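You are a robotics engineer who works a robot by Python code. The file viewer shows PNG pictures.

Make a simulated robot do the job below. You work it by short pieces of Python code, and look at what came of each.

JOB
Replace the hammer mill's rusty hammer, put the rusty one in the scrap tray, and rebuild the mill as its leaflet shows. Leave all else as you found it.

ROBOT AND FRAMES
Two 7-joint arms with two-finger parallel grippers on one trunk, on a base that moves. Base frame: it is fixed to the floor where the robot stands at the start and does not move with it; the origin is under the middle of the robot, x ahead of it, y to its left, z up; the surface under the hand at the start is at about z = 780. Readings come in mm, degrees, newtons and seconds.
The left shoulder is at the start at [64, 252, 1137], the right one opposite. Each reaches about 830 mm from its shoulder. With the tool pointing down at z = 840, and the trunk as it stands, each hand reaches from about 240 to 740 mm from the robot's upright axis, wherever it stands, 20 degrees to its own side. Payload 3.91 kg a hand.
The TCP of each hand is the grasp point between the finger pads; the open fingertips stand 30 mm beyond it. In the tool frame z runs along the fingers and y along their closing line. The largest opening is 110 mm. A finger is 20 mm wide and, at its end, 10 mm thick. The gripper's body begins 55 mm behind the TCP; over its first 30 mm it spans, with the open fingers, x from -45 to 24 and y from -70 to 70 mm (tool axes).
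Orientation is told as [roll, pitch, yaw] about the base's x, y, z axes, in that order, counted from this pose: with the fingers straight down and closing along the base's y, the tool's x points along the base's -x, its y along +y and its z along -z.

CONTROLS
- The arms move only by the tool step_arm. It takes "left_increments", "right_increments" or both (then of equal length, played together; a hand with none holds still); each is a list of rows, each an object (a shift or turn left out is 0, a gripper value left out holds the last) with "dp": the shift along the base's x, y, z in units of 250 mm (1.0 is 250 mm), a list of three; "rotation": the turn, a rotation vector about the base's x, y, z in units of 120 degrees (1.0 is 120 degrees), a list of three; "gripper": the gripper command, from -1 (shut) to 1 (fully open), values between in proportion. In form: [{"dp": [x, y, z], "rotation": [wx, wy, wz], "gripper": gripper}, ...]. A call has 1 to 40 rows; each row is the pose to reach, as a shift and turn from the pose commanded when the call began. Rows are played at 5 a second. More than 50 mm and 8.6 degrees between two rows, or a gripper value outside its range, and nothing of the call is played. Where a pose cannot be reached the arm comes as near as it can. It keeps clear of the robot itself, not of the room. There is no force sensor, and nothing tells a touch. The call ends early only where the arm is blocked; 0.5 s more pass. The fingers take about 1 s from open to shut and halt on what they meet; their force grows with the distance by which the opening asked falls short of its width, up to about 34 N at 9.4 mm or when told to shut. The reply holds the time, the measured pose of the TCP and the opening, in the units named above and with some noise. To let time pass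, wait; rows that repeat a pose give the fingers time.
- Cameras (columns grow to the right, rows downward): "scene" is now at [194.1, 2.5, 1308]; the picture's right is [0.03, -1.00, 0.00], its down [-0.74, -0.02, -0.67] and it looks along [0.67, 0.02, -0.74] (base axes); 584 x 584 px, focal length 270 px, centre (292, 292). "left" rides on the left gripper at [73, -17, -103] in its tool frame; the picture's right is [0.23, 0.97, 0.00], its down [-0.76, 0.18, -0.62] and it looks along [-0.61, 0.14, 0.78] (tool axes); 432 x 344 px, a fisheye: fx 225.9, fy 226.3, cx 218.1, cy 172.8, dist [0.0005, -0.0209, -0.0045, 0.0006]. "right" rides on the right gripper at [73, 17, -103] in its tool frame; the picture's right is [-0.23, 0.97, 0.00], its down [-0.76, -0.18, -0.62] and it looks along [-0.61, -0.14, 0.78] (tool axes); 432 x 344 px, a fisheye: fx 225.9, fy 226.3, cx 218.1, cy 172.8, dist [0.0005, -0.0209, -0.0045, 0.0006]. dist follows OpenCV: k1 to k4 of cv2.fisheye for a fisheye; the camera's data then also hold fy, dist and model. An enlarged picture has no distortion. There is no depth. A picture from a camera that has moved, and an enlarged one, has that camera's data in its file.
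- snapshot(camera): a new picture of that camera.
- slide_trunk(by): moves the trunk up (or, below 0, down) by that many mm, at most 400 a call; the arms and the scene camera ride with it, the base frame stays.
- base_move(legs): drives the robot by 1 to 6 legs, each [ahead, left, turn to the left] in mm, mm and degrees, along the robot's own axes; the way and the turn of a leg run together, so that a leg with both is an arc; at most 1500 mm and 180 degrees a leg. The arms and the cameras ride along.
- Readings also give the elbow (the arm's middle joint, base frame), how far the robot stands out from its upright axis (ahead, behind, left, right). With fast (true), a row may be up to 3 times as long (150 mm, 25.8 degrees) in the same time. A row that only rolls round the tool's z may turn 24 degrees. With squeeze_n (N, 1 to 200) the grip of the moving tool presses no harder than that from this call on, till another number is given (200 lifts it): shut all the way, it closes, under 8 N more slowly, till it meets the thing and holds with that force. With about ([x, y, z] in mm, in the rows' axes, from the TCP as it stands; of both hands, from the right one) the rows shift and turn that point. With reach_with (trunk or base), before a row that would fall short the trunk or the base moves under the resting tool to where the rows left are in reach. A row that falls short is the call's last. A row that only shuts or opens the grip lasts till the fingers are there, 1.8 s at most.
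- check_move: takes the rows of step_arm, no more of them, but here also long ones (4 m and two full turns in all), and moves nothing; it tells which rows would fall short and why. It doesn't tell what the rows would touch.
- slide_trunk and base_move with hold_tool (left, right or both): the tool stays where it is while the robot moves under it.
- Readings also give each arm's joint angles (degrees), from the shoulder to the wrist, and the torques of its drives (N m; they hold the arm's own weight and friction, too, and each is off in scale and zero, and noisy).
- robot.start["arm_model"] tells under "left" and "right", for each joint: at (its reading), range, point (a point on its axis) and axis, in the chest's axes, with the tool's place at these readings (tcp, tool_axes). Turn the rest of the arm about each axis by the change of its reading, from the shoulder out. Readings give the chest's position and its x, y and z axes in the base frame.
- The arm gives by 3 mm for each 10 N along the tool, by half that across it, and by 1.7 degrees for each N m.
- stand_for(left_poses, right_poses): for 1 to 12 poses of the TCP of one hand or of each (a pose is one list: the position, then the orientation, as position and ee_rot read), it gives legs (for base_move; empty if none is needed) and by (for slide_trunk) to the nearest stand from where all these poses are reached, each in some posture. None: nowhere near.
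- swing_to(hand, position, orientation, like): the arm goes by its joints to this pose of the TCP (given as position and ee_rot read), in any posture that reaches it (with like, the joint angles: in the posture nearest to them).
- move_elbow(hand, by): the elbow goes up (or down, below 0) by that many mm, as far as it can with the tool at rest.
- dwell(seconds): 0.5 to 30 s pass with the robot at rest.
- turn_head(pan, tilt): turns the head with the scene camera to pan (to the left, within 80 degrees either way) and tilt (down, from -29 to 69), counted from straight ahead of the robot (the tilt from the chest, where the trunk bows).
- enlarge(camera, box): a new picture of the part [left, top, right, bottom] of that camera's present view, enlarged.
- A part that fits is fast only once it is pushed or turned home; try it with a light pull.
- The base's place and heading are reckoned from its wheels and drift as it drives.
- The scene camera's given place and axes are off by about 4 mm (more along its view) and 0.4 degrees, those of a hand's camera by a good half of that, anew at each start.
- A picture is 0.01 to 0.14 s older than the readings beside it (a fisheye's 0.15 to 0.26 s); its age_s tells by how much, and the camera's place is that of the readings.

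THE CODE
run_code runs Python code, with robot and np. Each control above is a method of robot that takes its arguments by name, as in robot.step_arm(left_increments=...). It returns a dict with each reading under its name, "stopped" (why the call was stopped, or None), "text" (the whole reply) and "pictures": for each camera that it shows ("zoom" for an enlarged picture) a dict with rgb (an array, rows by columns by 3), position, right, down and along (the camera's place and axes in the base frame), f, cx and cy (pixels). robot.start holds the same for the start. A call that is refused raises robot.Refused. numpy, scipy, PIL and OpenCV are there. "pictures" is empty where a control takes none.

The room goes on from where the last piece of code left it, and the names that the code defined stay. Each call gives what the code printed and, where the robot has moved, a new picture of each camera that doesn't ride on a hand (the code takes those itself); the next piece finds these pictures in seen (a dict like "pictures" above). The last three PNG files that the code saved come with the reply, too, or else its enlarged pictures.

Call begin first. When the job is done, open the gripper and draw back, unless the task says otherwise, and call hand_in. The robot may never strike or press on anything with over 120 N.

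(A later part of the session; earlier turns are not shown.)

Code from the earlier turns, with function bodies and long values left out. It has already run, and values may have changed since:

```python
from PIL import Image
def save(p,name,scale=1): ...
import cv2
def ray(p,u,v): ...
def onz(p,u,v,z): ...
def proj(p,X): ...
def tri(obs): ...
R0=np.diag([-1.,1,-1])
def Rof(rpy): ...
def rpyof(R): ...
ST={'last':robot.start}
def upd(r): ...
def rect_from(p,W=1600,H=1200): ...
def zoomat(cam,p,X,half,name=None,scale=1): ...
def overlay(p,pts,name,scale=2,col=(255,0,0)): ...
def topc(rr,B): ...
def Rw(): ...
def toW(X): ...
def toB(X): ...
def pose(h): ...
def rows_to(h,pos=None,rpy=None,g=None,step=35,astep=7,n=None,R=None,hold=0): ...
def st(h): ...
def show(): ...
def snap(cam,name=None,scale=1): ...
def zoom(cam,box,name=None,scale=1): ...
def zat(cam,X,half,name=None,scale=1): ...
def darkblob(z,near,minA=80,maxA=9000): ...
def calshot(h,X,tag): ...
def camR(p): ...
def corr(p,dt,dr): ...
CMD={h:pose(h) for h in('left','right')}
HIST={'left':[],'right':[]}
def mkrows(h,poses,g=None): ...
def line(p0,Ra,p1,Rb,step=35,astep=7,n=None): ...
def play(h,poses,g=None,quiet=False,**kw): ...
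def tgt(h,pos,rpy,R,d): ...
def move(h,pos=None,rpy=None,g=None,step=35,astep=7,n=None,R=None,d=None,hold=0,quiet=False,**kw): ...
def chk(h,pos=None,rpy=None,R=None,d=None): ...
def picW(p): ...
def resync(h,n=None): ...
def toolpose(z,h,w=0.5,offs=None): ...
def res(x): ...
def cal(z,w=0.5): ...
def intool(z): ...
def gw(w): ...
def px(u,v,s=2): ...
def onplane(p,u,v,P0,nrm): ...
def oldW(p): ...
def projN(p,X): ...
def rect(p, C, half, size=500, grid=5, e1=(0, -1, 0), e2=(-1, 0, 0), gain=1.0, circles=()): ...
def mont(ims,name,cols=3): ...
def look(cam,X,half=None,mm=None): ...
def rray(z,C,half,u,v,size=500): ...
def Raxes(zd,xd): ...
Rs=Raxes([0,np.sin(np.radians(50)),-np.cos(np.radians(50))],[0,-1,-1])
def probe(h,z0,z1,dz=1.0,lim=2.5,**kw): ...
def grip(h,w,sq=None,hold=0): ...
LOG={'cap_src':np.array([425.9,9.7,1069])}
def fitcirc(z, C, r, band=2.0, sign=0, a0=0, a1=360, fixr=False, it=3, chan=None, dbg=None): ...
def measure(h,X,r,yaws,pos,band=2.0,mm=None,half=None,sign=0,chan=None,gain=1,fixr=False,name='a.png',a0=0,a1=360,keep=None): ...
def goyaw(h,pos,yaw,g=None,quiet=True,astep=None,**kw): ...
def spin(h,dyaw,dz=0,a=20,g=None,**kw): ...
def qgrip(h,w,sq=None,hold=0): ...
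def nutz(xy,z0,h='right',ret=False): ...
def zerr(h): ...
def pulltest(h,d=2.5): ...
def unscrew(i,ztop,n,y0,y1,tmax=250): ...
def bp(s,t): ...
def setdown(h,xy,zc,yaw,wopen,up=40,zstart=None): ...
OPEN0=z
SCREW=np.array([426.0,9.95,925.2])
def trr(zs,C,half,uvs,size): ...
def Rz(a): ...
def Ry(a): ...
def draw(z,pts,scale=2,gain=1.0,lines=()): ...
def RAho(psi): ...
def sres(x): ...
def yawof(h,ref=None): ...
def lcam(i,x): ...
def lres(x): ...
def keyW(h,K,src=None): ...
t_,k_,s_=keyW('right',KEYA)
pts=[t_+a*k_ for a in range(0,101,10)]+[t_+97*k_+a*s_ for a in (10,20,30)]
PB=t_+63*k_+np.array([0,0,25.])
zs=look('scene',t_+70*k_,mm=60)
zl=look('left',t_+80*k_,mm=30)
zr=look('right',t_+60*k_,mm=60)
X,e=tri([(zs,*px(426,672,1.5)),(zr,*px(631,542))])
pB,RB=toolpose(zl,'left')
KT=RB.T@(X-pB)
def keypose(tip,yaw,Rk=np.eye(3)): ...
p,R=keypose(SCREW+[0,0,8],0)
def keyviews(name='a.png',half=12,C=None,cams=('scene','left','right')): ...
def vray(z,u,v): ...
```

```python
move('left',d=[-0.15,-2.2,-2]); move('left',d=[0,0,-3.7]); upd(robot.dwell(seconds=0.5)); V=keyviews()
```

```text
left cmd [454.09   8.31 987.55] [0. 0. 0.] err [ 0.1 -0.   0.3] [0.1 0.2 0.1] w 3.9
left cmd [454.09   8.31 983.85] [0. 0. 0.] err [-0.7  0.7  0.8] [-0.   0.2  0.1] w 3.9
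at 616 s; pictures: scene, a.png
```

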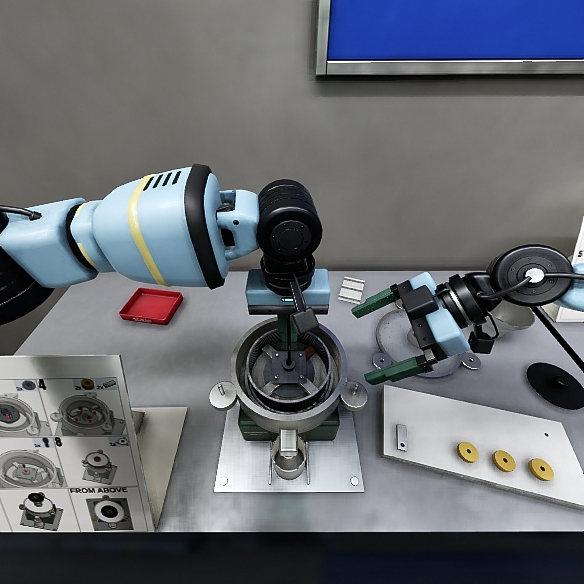

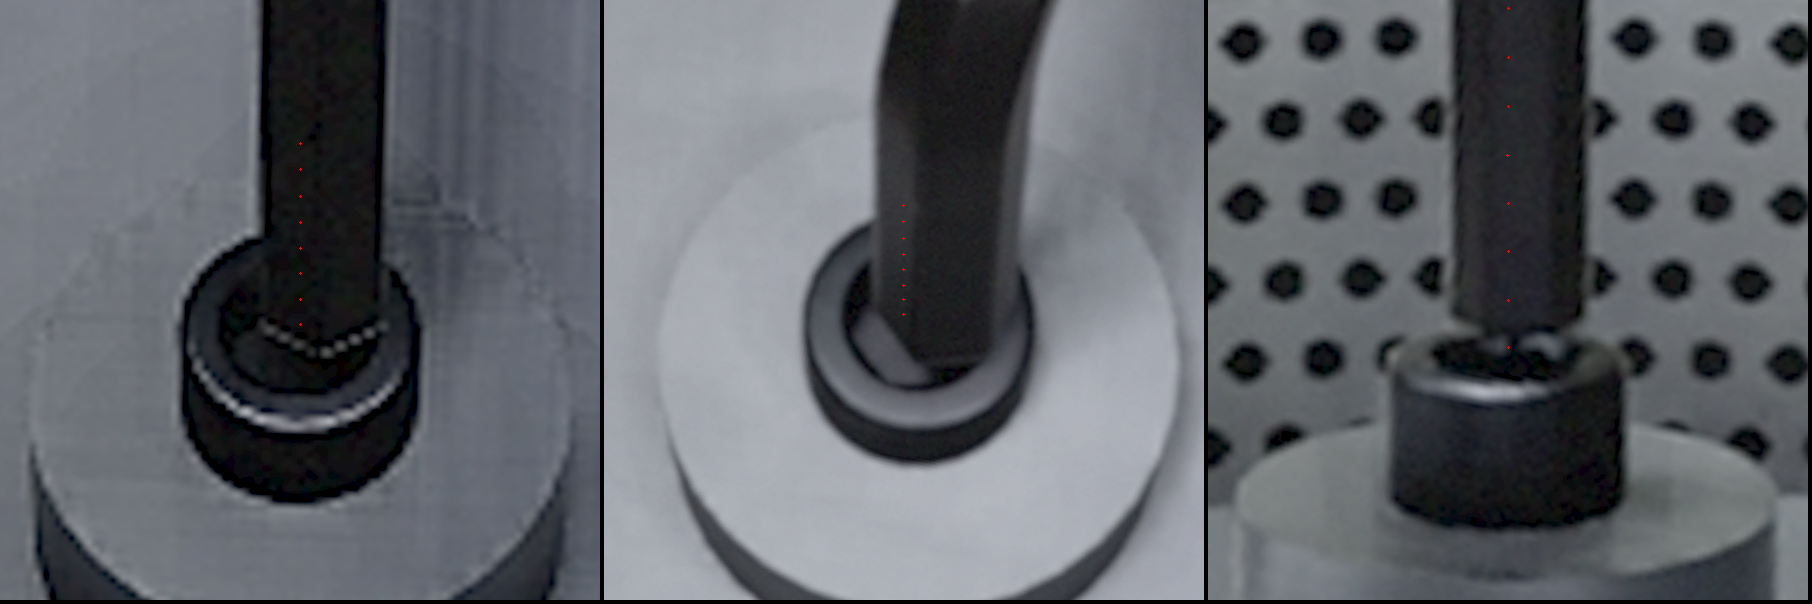

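```python
move('left',d=[-0.4,0.7,-0.5]); upd(robot.dwell(seconds=0.5)); V=keyviews()
```

```text
left cmd [453.69   9.01 983.35] [0. 0. 0.] err [ 0.3  0.8 -0.5] [-0.   0.2  0.1] w 3.9
at 617 s; pictures: scene, a.png
```

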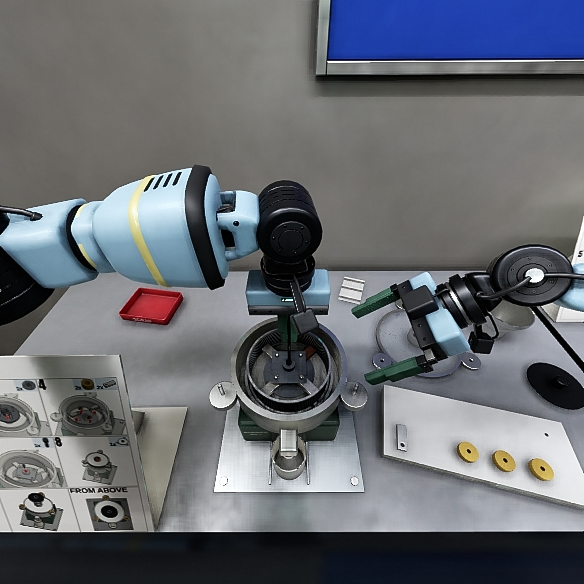

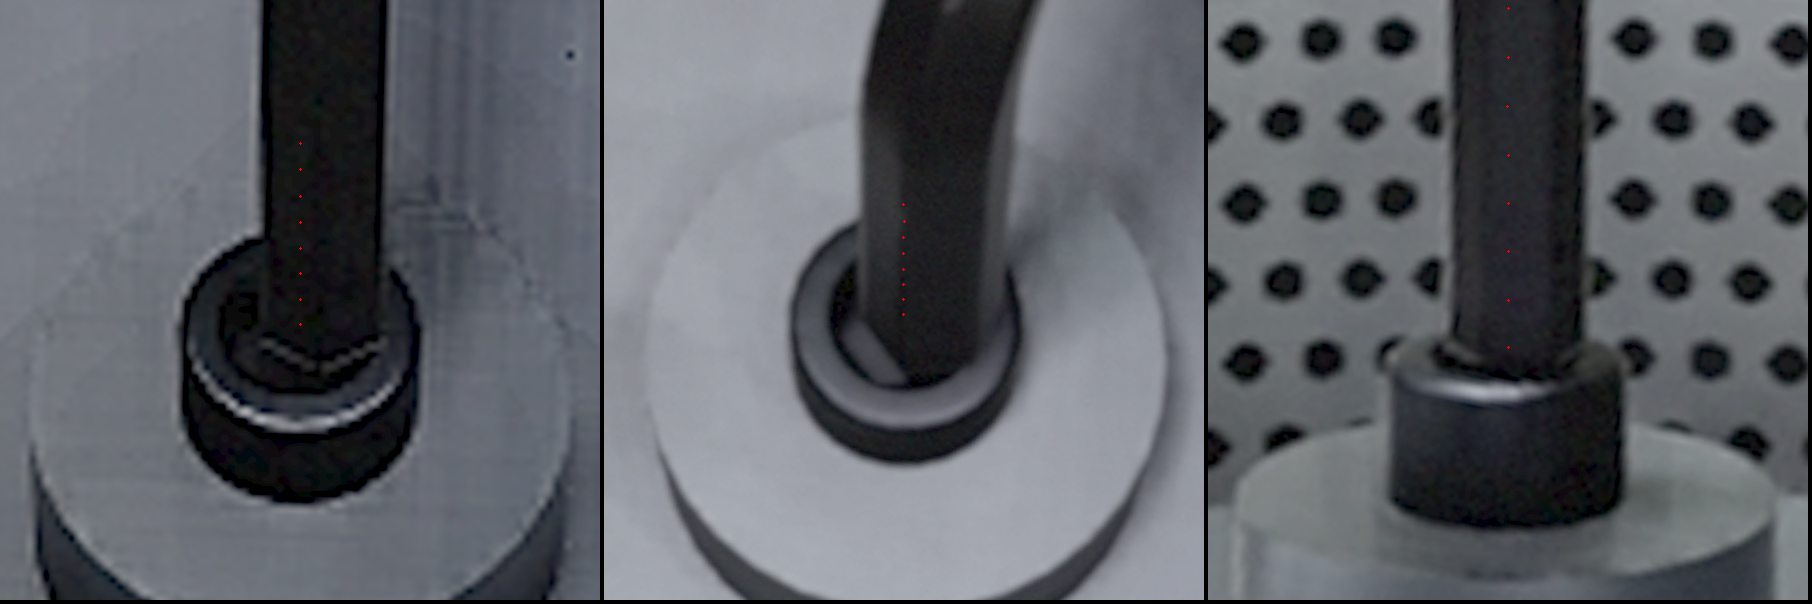

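```python
move('left',d=[-0.35,0.75,0.3]); upd(robot.dwell(seconds=0.5)); V=keyviews()
```

```text
left cmd [453.34   9.76 983.65] [0. 0. 0.] err [ 2.  -0.   0.5] [-0.   0.2  0.1] w 3.9
at 618 s; pictures: scene, a.png
```

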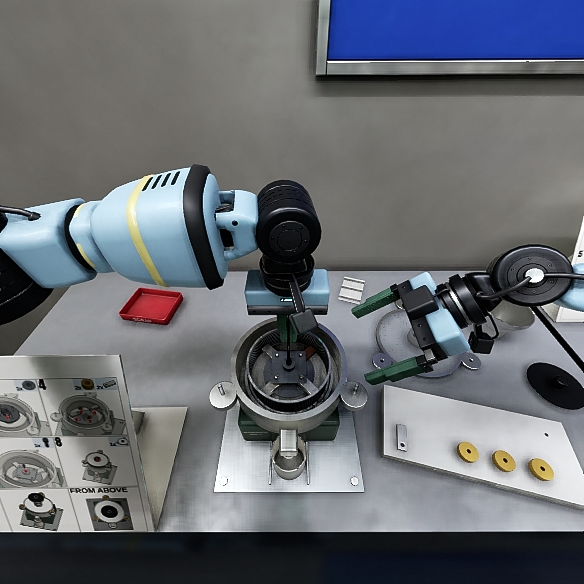

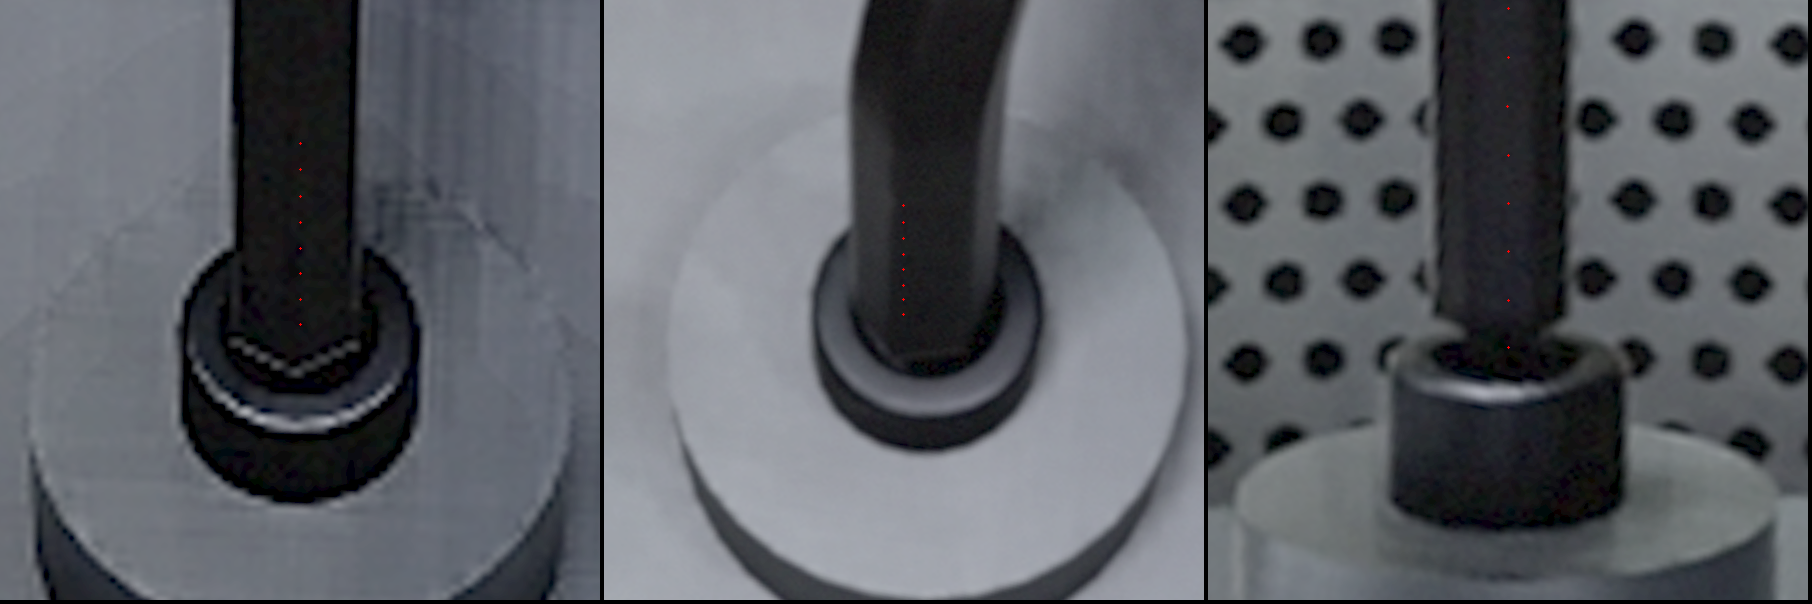

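```python
move('left',d=[0.15,-0.1,-1.5]); move('left',d=[0,0,-1]); move('left',d=[0,0,-1]); upd(robot.dwell(seconds=0.5)); V=keyviews()
z=look('right',SCREW+[25,0,20],mm=45); Image.fromarray(rect(z,SCREW+[25,0,20],45,size=900,grid=5,e1=(1,0,0),e2=(0,0,-1),gain=1.5)).save('b.png')
```

```text
left cmd [453.49   9.66 982.15] [0. 0. 0.] err [ 0.2  1.4 -0.6] [-0.   0.2  0.1] w 3.9
left cmd [453.49   9.66 981.15] [0. 0. 0.] err [ 0.7 -0.3 -0.3] [-0.   0.1  0.1] w 3.9
left cmd [453.49   9.66 980.15] [0. 0. 0.] err [0.2 0.5 0.7] [-0.   0.2  0.1] w 3.9
at 621 s; pictures: scene, a.png, b.png
```

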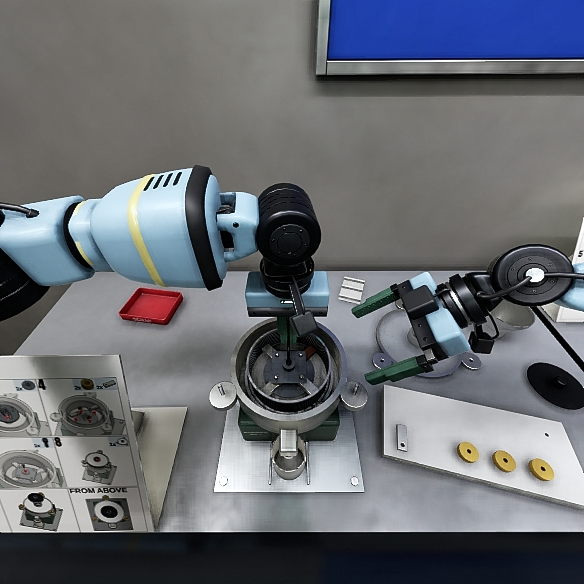

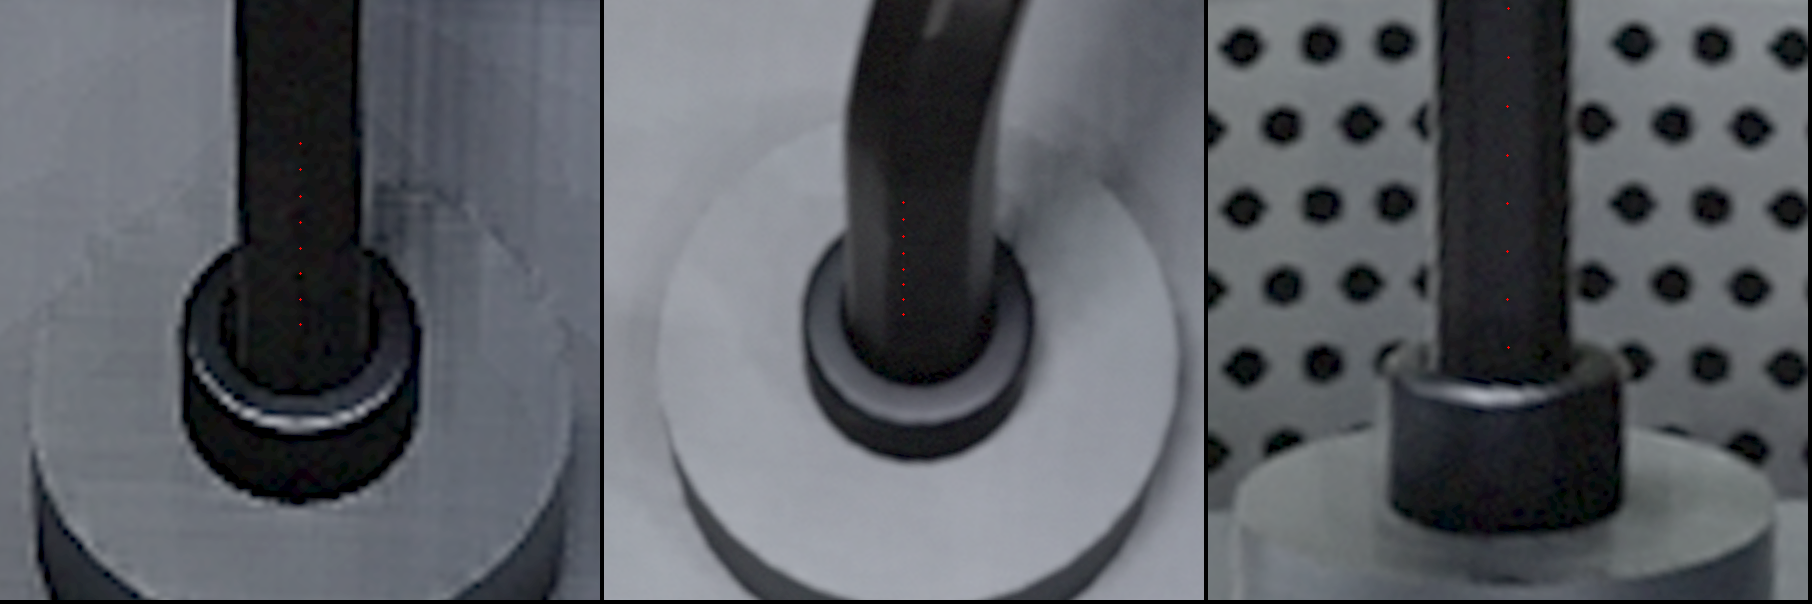

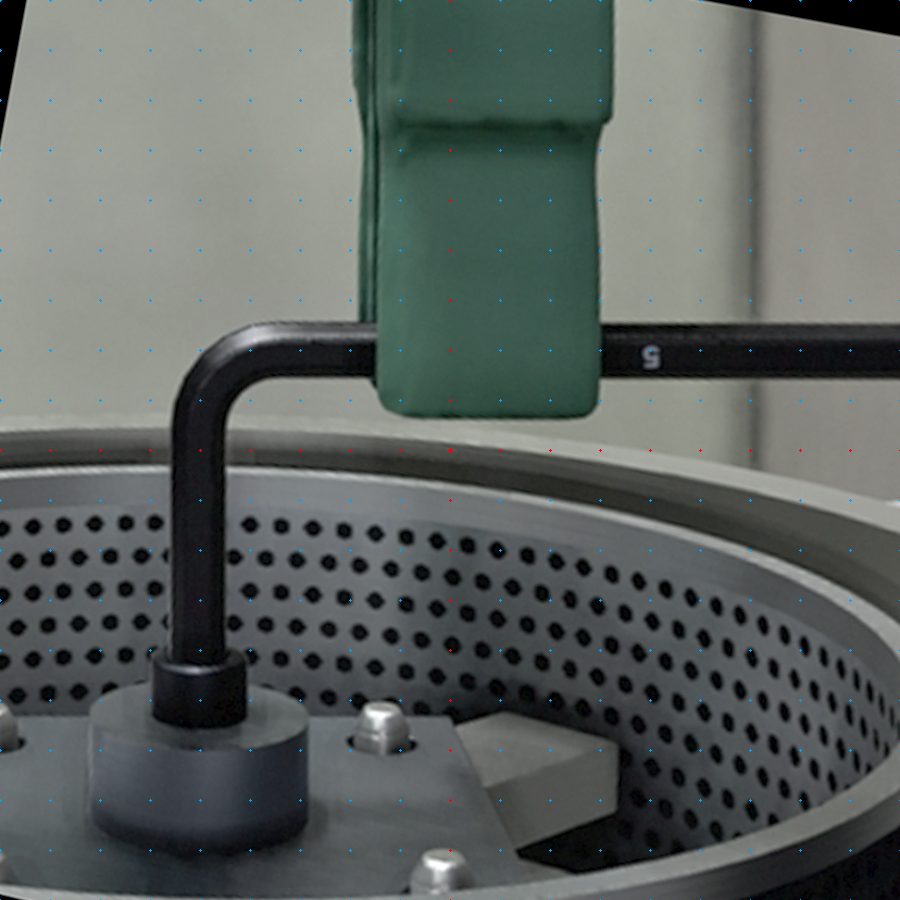

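```python
ZREF=look('right',SCREW+[25,0,20],mm=45)
def armtop():
    z=look('right',SCREW+[25,0,20],mm=45); im=rect(z,SCREW+[25,0,20],45,size=900,grid=0,e1=(1,0,0),e2=(0,0,-1)).mean(2)
    out=[]
    for u0,u1 in((290,350),(700,730),(820,880)):
        col=im[280:400,u0:u1].mean(1); g=np.diff(col); j=g.argmin(); w=-g[j-3:j+4]; out.append(SCREW[2]+20-((280+j+1+(np.arange(-3,4)*w).sum()/w.sum())-450)/10)
    return np.array(out)
print(armtop())
for k in range(5):
    move('left',d=[0,0,-0.7]); print(armtop(),ST['last']['left_joint torques'])
    if k>0 and abs(armtop()[0]-prev)<0.15: break
    prev=armtop()[0]
```

```text
[958.08 957.88 957.86]
left cmd [453.49   9.66 979.45] [0. 0. 0.] err [0.2 0.4 1.4] [-0.   0.2  0.1] w 3.9
[958.14 957.92 957.9 ] [18.23, -0.23, 7.76, -0.73, -0.03, 0.09, 0.15]
left cmd [453.49   9.66 978.75] [0. 0. 0.] err [0.8 1.3 0.4] [-0.   0.2  0.1] w 3.9
[958.1  957.92 957.88] [17.44, -0.25, 7.96, -1.55, 0.0, 0.14, 0.13]
at 621 s; pictures: scene, 1098_zoom.png, 1101_zoom.png, 1103_zoom.png
```

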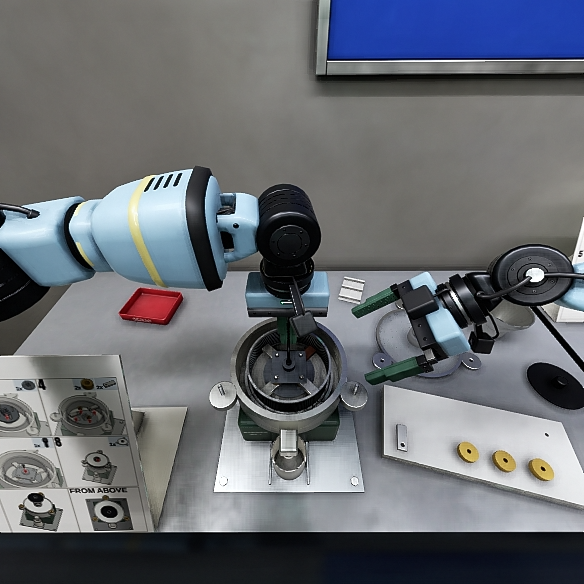

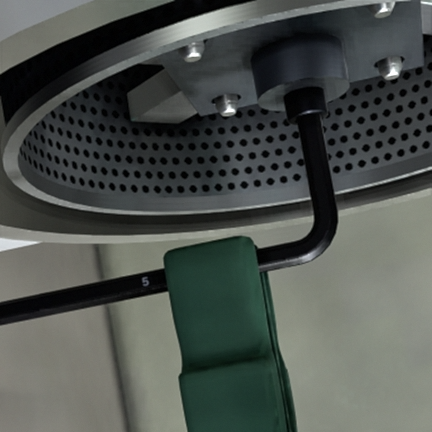

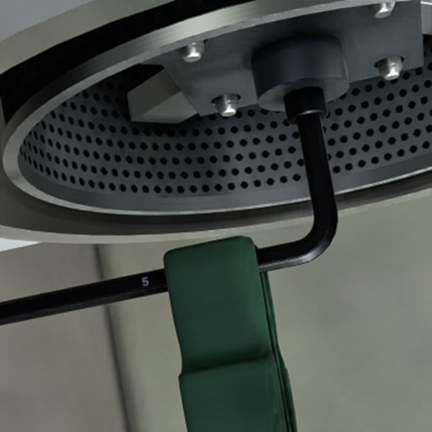

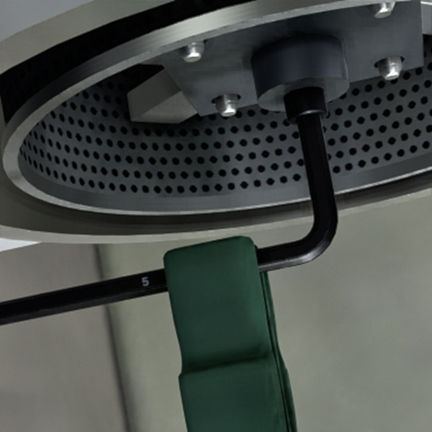

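```python
def orbit(h,dyaw,c,dz=0,a=7,**kw):
    p0,Ra=CMD[h]; n=max(1,int(np.ceil(abs(dyaw)/a))); c=np.array([c[0],c[1],0.])
    ps=[(c+Rz(dyaw*i/n)@(p0-c)+np.array([0,0,dz*i/n]),Rz(dyaw*i/n)@Ra) for i in range(1,n+1)]
    H0=list(HIST[h]); r=play(h,ps,None,True,**kw); HIST[h]=H0 if not r['bad'] else []; return r
AX=CMD['left'][0]+CMD['left'][1]@KT; print(AX)
for dy,dz in((2,-0.5),(-4,0),(2,-0.5)):
    r=orbit('left',dy,AX,dz); print(r['err'],armtop(),r['left_joint torques'][-1],r['left_width'])
```

```text
[425.25   9.1  922.4 ]
[-0.72  0.94  0.75  0.09  0.2  -0.1 ] [957.08 957.12 957.16] 0.16 3.9
[-0.42  0.6   0.95  0.31  0.29 -0.2 ] [957.03 956.65 956.56] 0.13 3.9
[ 0.12 -0.42  2.15 -0.3   0.3  -0.2 ] [956.81 956.29 956.16] 0.19 3.9
at 623 s; pictures: scene, 1107_zoom.png, 1110_zoom.png, 1113_zoom.png
```

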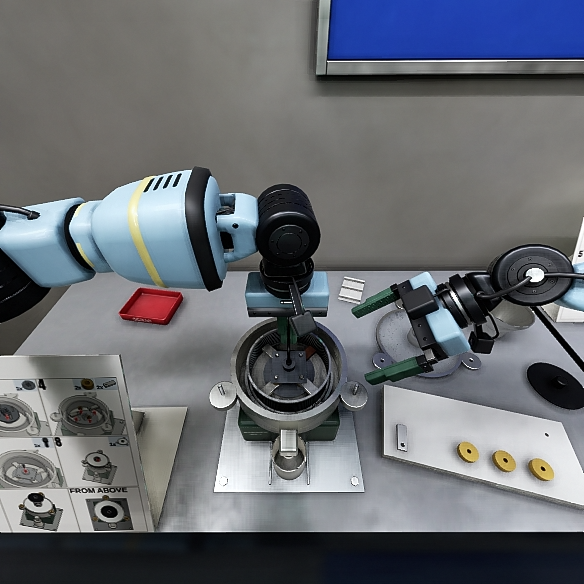

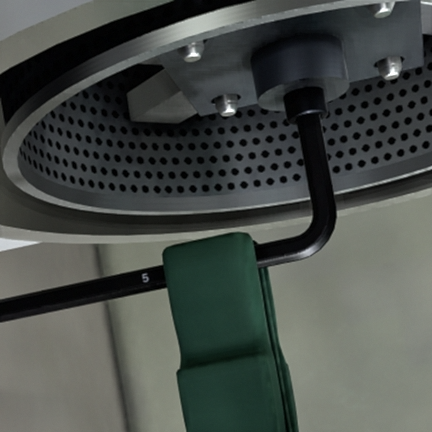

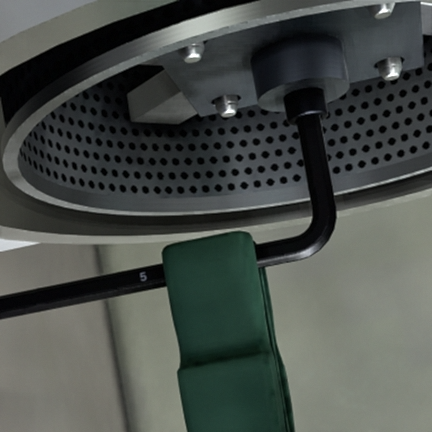

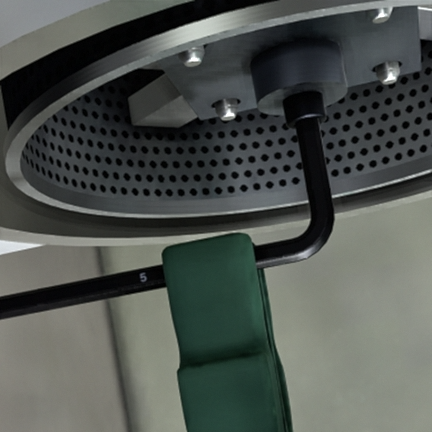

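```python
move('left',d=[0,0,0.6],quiet=True); TQ=[]
for k in range(10):
    r=orbit('left',2,AX); TQ.append((yawof('left'),r['err'][5],r['left_joint torques'][-1],r['left_width'])); print(np.array(TQ[-1]),r['err'][:5],r['left_joint torques'][4:6])
    if r['bad'] or r['left_width']>6.5: break
V=keyviews(half=35)
```

```text
[ 2.   -0.1   0.17  3.9 ] [ 0.32  0.97  0.65 -0.11  0.3 ] [0.07, 0.06]
[4.   0.   0.12 3.9 ] [-0.74 -0.07  0.55 -0.21  0.19] [-0.02, 0.19]
[6.   0.   0.21 3.9 ] [ 1.2   0.39  0.85 -0.23  0.28] [-0.04, 0.24]
[ 8.   -0.2   0.22  3.9 ] [ 1.34  0.05  0.55 -0.32  0.16] [-0.1, 0.15]
[10.   -0.3   0.12  3.9 ] [ 0.22 -0.19  1.15 -0.02  0.1 ] [-0.05, 0.11]
[12.   -0.1   0.13  3.9 ] [ 0.35  1.35  0.95 -0.22  0.06] [0.31, -0.08]
[14.  -0.   0.2  3.9] [ 0.3  -0.02  1.95 -0.17 -0.15] [0.47, -0.09]
[16.   -0.1   0.16  3.9 ] [ 0.11  0.78  2.15 -0.29 -0.08] [0.53, -0.2]
[18.   -0.1   0.18  3.9 ] [ 0.04  0.03  0.65 -0.35 -0.22] [0.59, -0.09]
[20.   -0.3   0.23  3.9 ] [ 0.6   1.29  1.65 -0.21 -0.29] [0.5, -0.01]
at 628 s; pictures: scene, a.png
```

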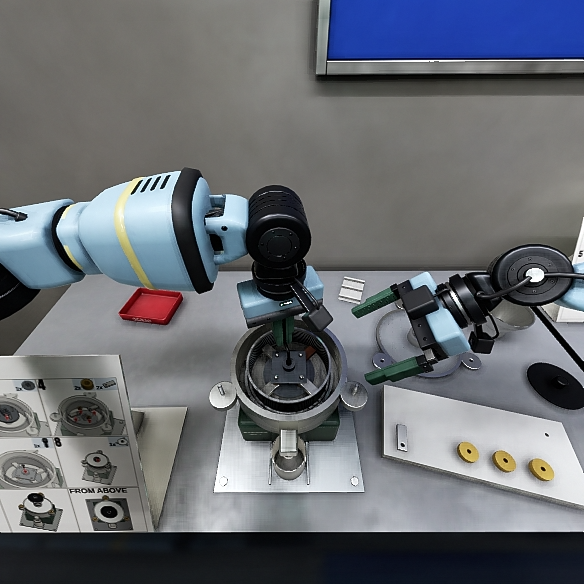

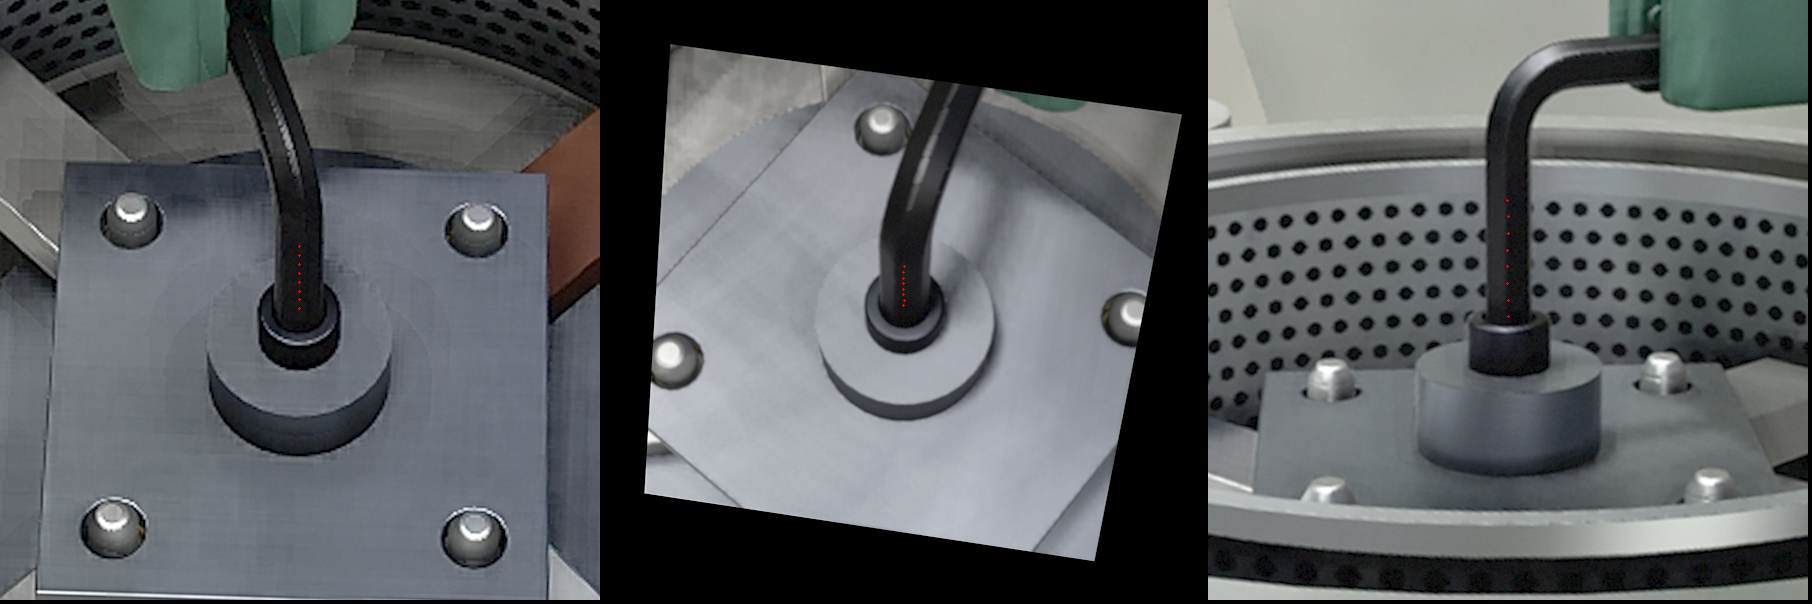

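```python
def rotor(z=None,ang0=0):
    z=z or look('scene',np.array([426,10,910.])); A=[]
    for a in (45,135,225,315):
        X=np.array([425.94,10.06,909.4])+Rz(a+ang0)@np.array([29.72,0,0]); C,rr,q=fitcirc(z,X,3.75,1.3,+1,fixr=True); A.append((C,q))
    P=np.array([c for c,q in A]); c=P.mean(0)
    return np.array([ (np.degrees(np.arctan2(*(p-c)[1::-1]))-a+180)%360-180 for p,a in zip(P,(45,135,225,315))]),c,[round(q,2) for c_,q in A]
print(rotor(cal(OPEN0))); print(rotor(ang0=-1.5))
for k in range(8):
    r=orbit('left',5,AX,dz=0.02); print(round(yawof('left')),r['err'],r['left_joint torques'][4:],r['left_width'],rotor(ang0=-1.5)[0])
V=keyviews(half=35)
```

```text
(array([ 0.03, -0.01,  0.05,  0.01]), array([425.76,   9.87, 909.4 ]), [0.81, 0.9, 0.93, 0.82])
(array([0.25, 0.16, 0.16, 0.21]), array([425.58,  10.07, 909.4 ]), [0.66, 0.81, 0.93, 0.83])
25 [ 0.62  0.08  2.33 -0.18 -0.08  0.1 ] [0.36, 0.02, 0.17] 3.9 [0.21 0.14 0.12 0.19]
30 [ 0.48  0.95  1.11 -0.31 -0.06  0.1 ] [0.62, 0.21, 0.22] 3.9 [0.2  0.18 0.21 0.19]
35 [ 1.09  0.55  0.89  0.03 -0.22 -0.1 ] [0.66, -0.12, 0.14] 3.9 [0.22 0.22 0.18 0.24]
40 [ 0.9   1.    2.07 -0.17 -0.27 -0.1 ] [0.65, -0.21, 0.05] 3.9 [0.22 0.23 0.19 0.25]
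45 [ 0.71  0.18  0.75 -0.21 -0.07  0.1 ] [0.27, 0.38, 0.15] 3.9 [0.06 0.24 0.16 0.23]
50 [-0.91  1.41  1.53 -0.12 -0.29 -0.  ] [0.38, 0.27, 0.14] 3.9 [-0.    0.31  0.07  0.21]
55 [ 0.16  0.17  1.21 -0.25 -0.19 -0.1 ] [0.43, 0.11, 0.11] 3.9 [0.04 0.3  0.15 0.21]
60 [ 0.15  1.14  1.29 -0.29 -0.3  -0.4 ] [0.44, -0.14, 0.12] 3.9 [0.06 0.11 0.16 0.17]
at 633 s; pictures: scene, a.png
```

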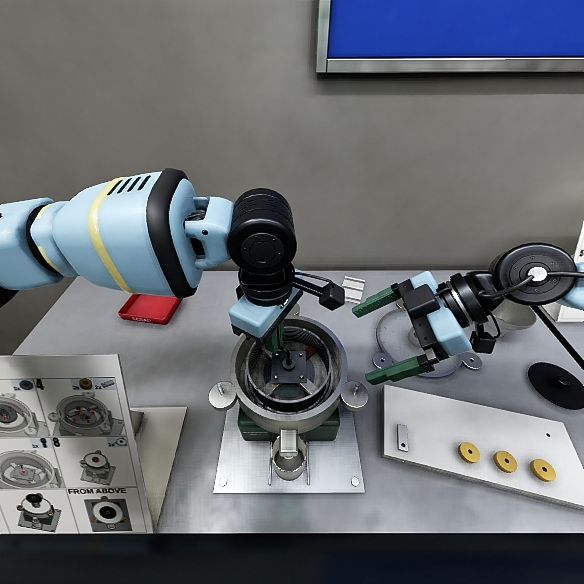

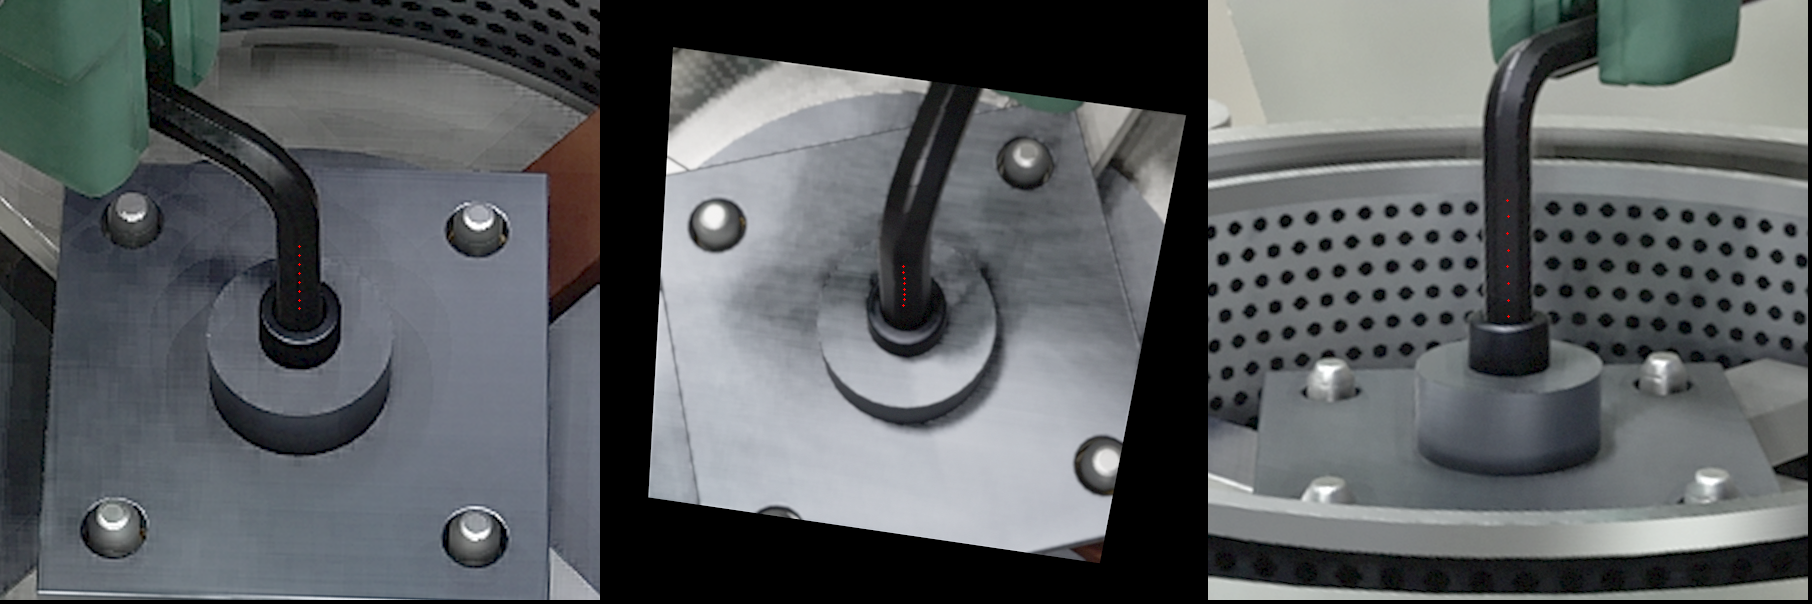

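```python
r=orbit('left',18,AX,dz=0.05); print(r['err'],r['left_joint angles'])
for dz in(2,3,5): move('left',d=[0,0,dz])
move('left',d=[0,0,90]); goyaw('left',[420,130,1130],0); 
z=look('scene',SCREW); Image.fromarray(rect(z,SCREW,6,size=500,gain=2.5,grid=0)).save('a.png'); show()
```

```text
[ 0.5  -0.06  0.44 -0.29  0.06  0.  ] [121.4, 20.4, -92.2, 107.0, 94.9, -87.9, 164.5]
left cmd [430.58  36.84 980.56] [ 0.  0. 78.] err [1.2 0.2 0.8] [-0.1  0.3 -0.2] w 3.9
left cmd [430.58  36.84 983.56] [ 0.  0. 78.] err [0.5 0.4 1.1] [-0.2  0.4 -0.2] w 3.9
left cmd [430.58  36.84 988.56] [ 0.  0. 78.] err [0.5 0.5 0.5] [-0.2  0.4 -0.2] w 3.9
left cmd [ 430.58   36.84 1078.56] [ 0.  0. 78.] err [-0.2  1.1 -0.7] [-0.1  0.3 -0.2] w 3.9
t 639.5 chest [  39.95    2.71 1166.9 ]
  left [ 421.1  132.5 1131.4] [-0.2  0.1 -0. ] w 3.9 q [129.5, 34.1, -78.7, 110.2, 108.8, -103.5, 79.5] elb [ 339.04  419.8  1239.9 ]
  right [ 427.5 -125.3  995.3] [  0.  -50.1  89.9] w 110.2 q [125.1, 58.7, -110.1, 120.4, -53.4, 37.5, 129.0] elb [ 253.35 -520.51 1182.2 ]
at 639 s; pictures: scene, a.png
```

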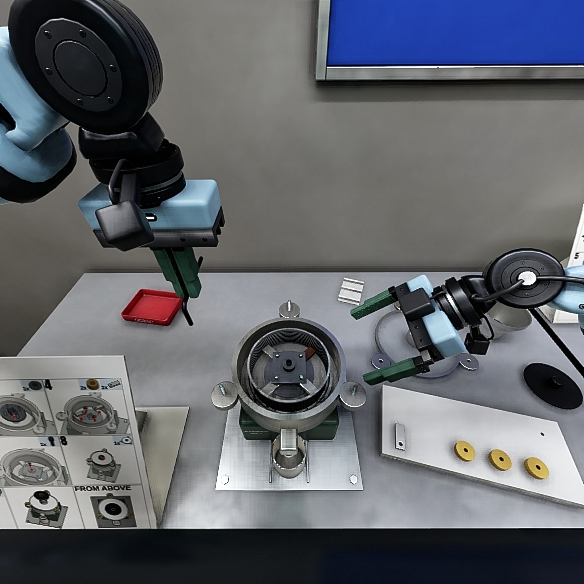

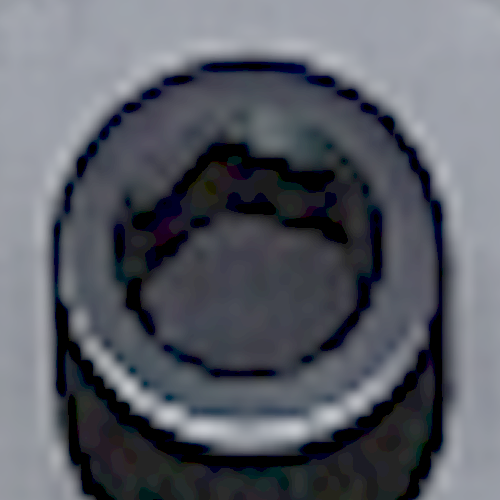

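```python
goyaw('left',[330,330,1150],10); LPARK=CMD['left'][0].copy()
move('right',[426,-150,1030],R=Rs); move('right',[426,-60,1030],[0,0,-270]); goyaw('right',[*SCREW[:2],1000],-252,g=gw(22)); print(ST['last']['right_joint angles'])
move('right',[*SCREW[:2],962],step=15); upd(robot.dwell(seconds=0.5))
def headz(z0,xy=SCREW):
    z=look('right',np.array([*xy[:2],z0])); C,rr,q=fitcirc(z,[*xy[:2],z0],3.22,1.2,+1,fixr=True)
    o,d=ray(z,*proj(z,C)); t=((np.array(xy[:2])-o[:2])@d[:2])/(d[:2]@d[:2]); P=o+d*t
    return round(P[2],2),np.round(P[:2]-xy[:2],2),round(q,2)
print(headz(925.4))
move('right',[*SCREW[:2],950.8],step=6); grip('right',0,20,hold=1); print(headz(925.4)); save(look('right',SCREW),'a.png',2)
```

```text
right cmd [ 426. -150. 1030.] [ -0. -50.  90.] err [ 0.3 -2.3  0.1] [-0.  -0.1 -0.2] w 110.2
right cmd [ 426.  -60. 1030.] [ 0.  0. 90.] err [-0.1 -0.4  0.2] [ 0.1  0.1 -0.3] w 110.2
[139.7, 8.9, -113.6, 101.6, -67.4, 67.8, 154.9]
right cmd [426.     9.95 962.  ] [  0.   0. 108.] err [ 1.2 -0.7 -0.5] [-0.1  0.2  0.2] w 44.2
(np.float64(925.2), array([0.63, 0.05]), 1.0)
right cmd [426.     9.95 950.8 ] [  0.   0. 108.] err [-1.3  0.1 -0.8] [-0.   0.1 -0.4] w 21.7
right width 8.7 err [-1.58  0.01 -0.9  -0.03  0.1  -0.3 ]
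(np.float64(925.38), array([-0.42, -0.04]), 0.86)
at 649 s; pictures: scene, a.png
```

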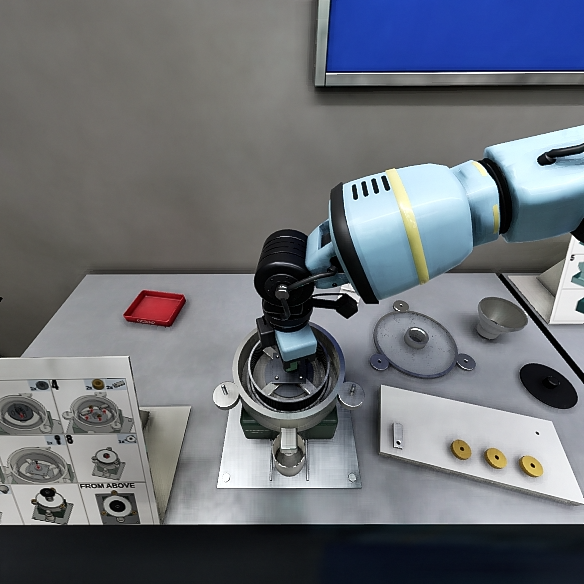

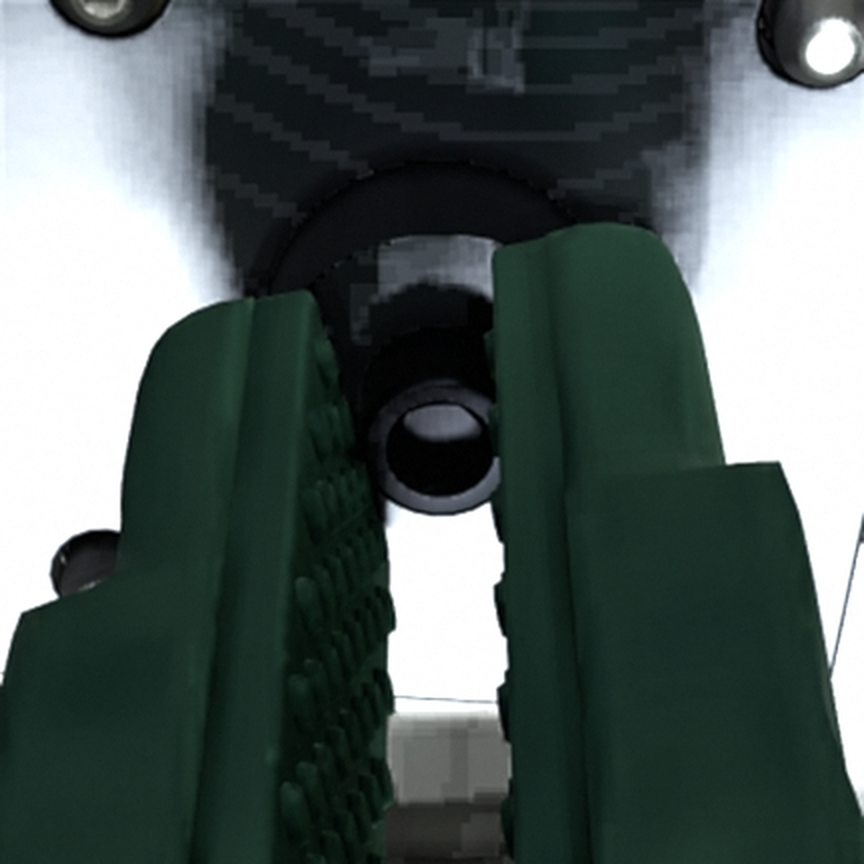

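```python
def unscrew2(ztop,n,y0,y1,pitch=1.1):
    for k in range(n):
        if abs(yawof('right')-y0)>1: spin('right',y0-yawof('right'),dz=ztop+24.8-CMD['right'][0][2]); qgrip('right',0)
        r=spin('right',y1-y0,(y1-y0)/360*pitch); ztop+=(y1-y0)/360*pitch
        if r['bad']: return ztop,'bad'
        e,dp=pulltest('right',2.5)
        if e>-1.3 and dp>0.8:
            e2,dp2=pulltest('right',2.0)
            if e2>-1.6: print('free?',ztop,e,dp,e2,dp2,headz(ztop+4.5)); return ztop,'free'
            move('right',d=[0,0,-2],quiet=True); HIST['right'].pop()
        move('right',d=[0,0,-2.5],quiet=True); HIST['right'].pop()
        qgrip('right',22); m=headz(ztop); print(round(ztop,2),'pull',round(e,1),round(dp,1),'seen',*m,r['err'],r['right_joint torques'][-1])
        if m[2]>0.5 and abs(m[0]-ztop)<3: ztop=0.5*(ztop+m[0])
        else: return ztop,'unsure'
    return ztop,'more'
zt,stt=unscrew2(925.4,4,-252,48); print(zt,stt)
save(look('right',SCREW),'a.png',2)
```

```text
926.32 pull -1.4 0.0 seen 927.38 [-0.2   0.28] 0.34 [-0.19 -0.38  1.38  0.13  0.15  0.1 ] 0.08
926.3166666666666 unsure
at 654 s; pictures: scene, a.png
```

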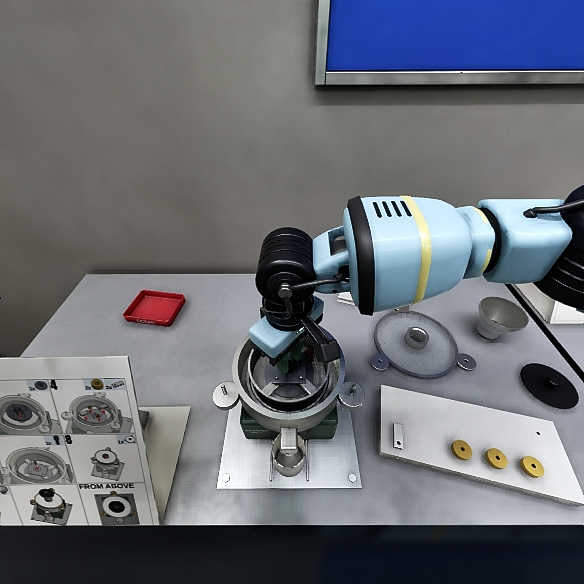

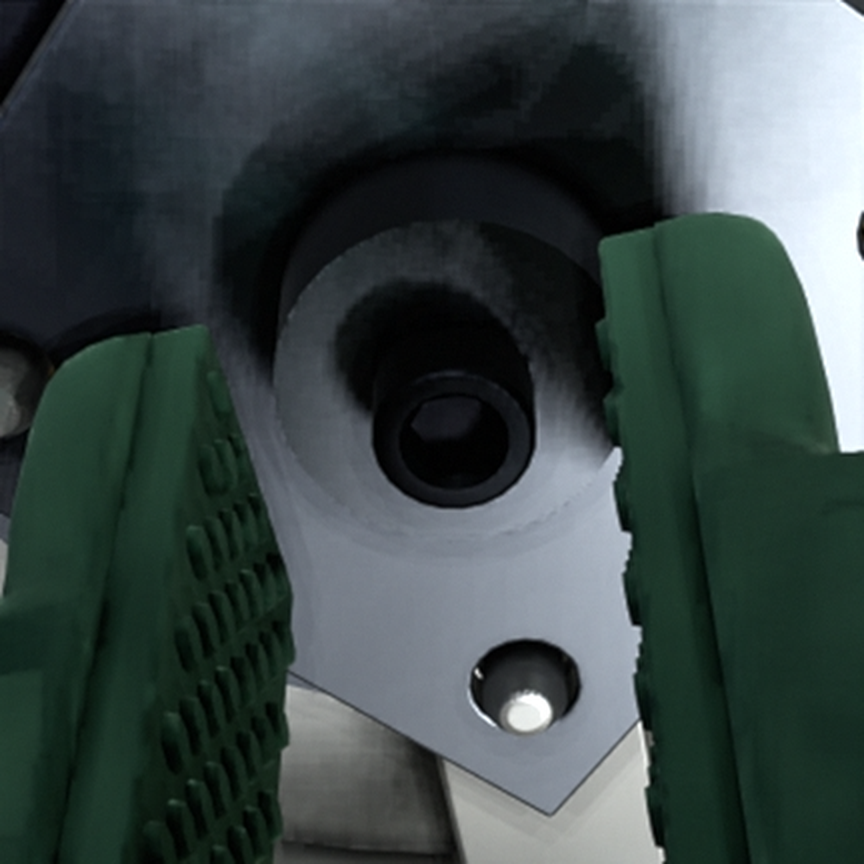

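```python
def unscrew2(ztop,n,y0,y1,pitch=1.1):
    for k in range(n):
        spin('right',y0-yawof('right'),dz=ztop+24.8-CMD['right'][0][2]); m=headz(ztop); print('est',round(ztop,2),'seen',*m)
        if m[2]>0.5 and abs(m[0]-ztop)<3: ztop=0.5*(ztop+m[0])
        else: return ztop,'unsure'
        qgrip('right',0)
        r=spin('right',y1-y0,(y1-y0)/360*pitch); ztop+=(y1-y0)/360*pitch
        if r['bad']: return ztop,'bad'
        e,dp=pulltest('right',2.5); print('  pull',round(e,1),round(dp,1),r['err'])
        if e>-1.3 and dp>0.8:
            e2,dp2=pulltest('right',2.0)
            if e2>-1.6: print('free?',ztop,e,dp,e2,dp2); return ztop,'free'
            move('right',d=[0,0,-2],quiet=True); HIST['right'].pop()
        move('right',d=[0,0,-2.5],quiet=True); HIST['right'].pop()
        qgrip('right',22)
    return ztop,'more'
zt,stt=unscrew2(926.4,5,-252,48); print(zt,stt)
save(look('right',SCREW),'a.png',2)
```

```text
est 926.4 seen 926.63 [0.91 0.06] 1.0
  pull -3.1 0.0 [ 0.61  0.41 -0.52  0.21  0.08 -0.2 ]
est 927.43 seen 928.05 [-0.17 -0.01] 1.0
  pull -3.0 0.0 [ 0.19  0.07 -0.55  0.2   0.22  0.  ]
est 928.66 seen 928.22 [-0.32 -0.03] 1.0
  pull -2.7 0.0 [-0.47 -0.78 -0.27  0.22 -0.06  0.1 ]
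est 929.36 seen 930.02 [0.24 0.02] 0.99
  pull -2.1 0.0 [-0.66 -0.22  0.53  0.06  0.22 -0.  ]
est 930.6 seen 930.76 [0.01 0.  ] 0.38
930.604375 unsure
at 695 s; pictures: scene, a.png
```

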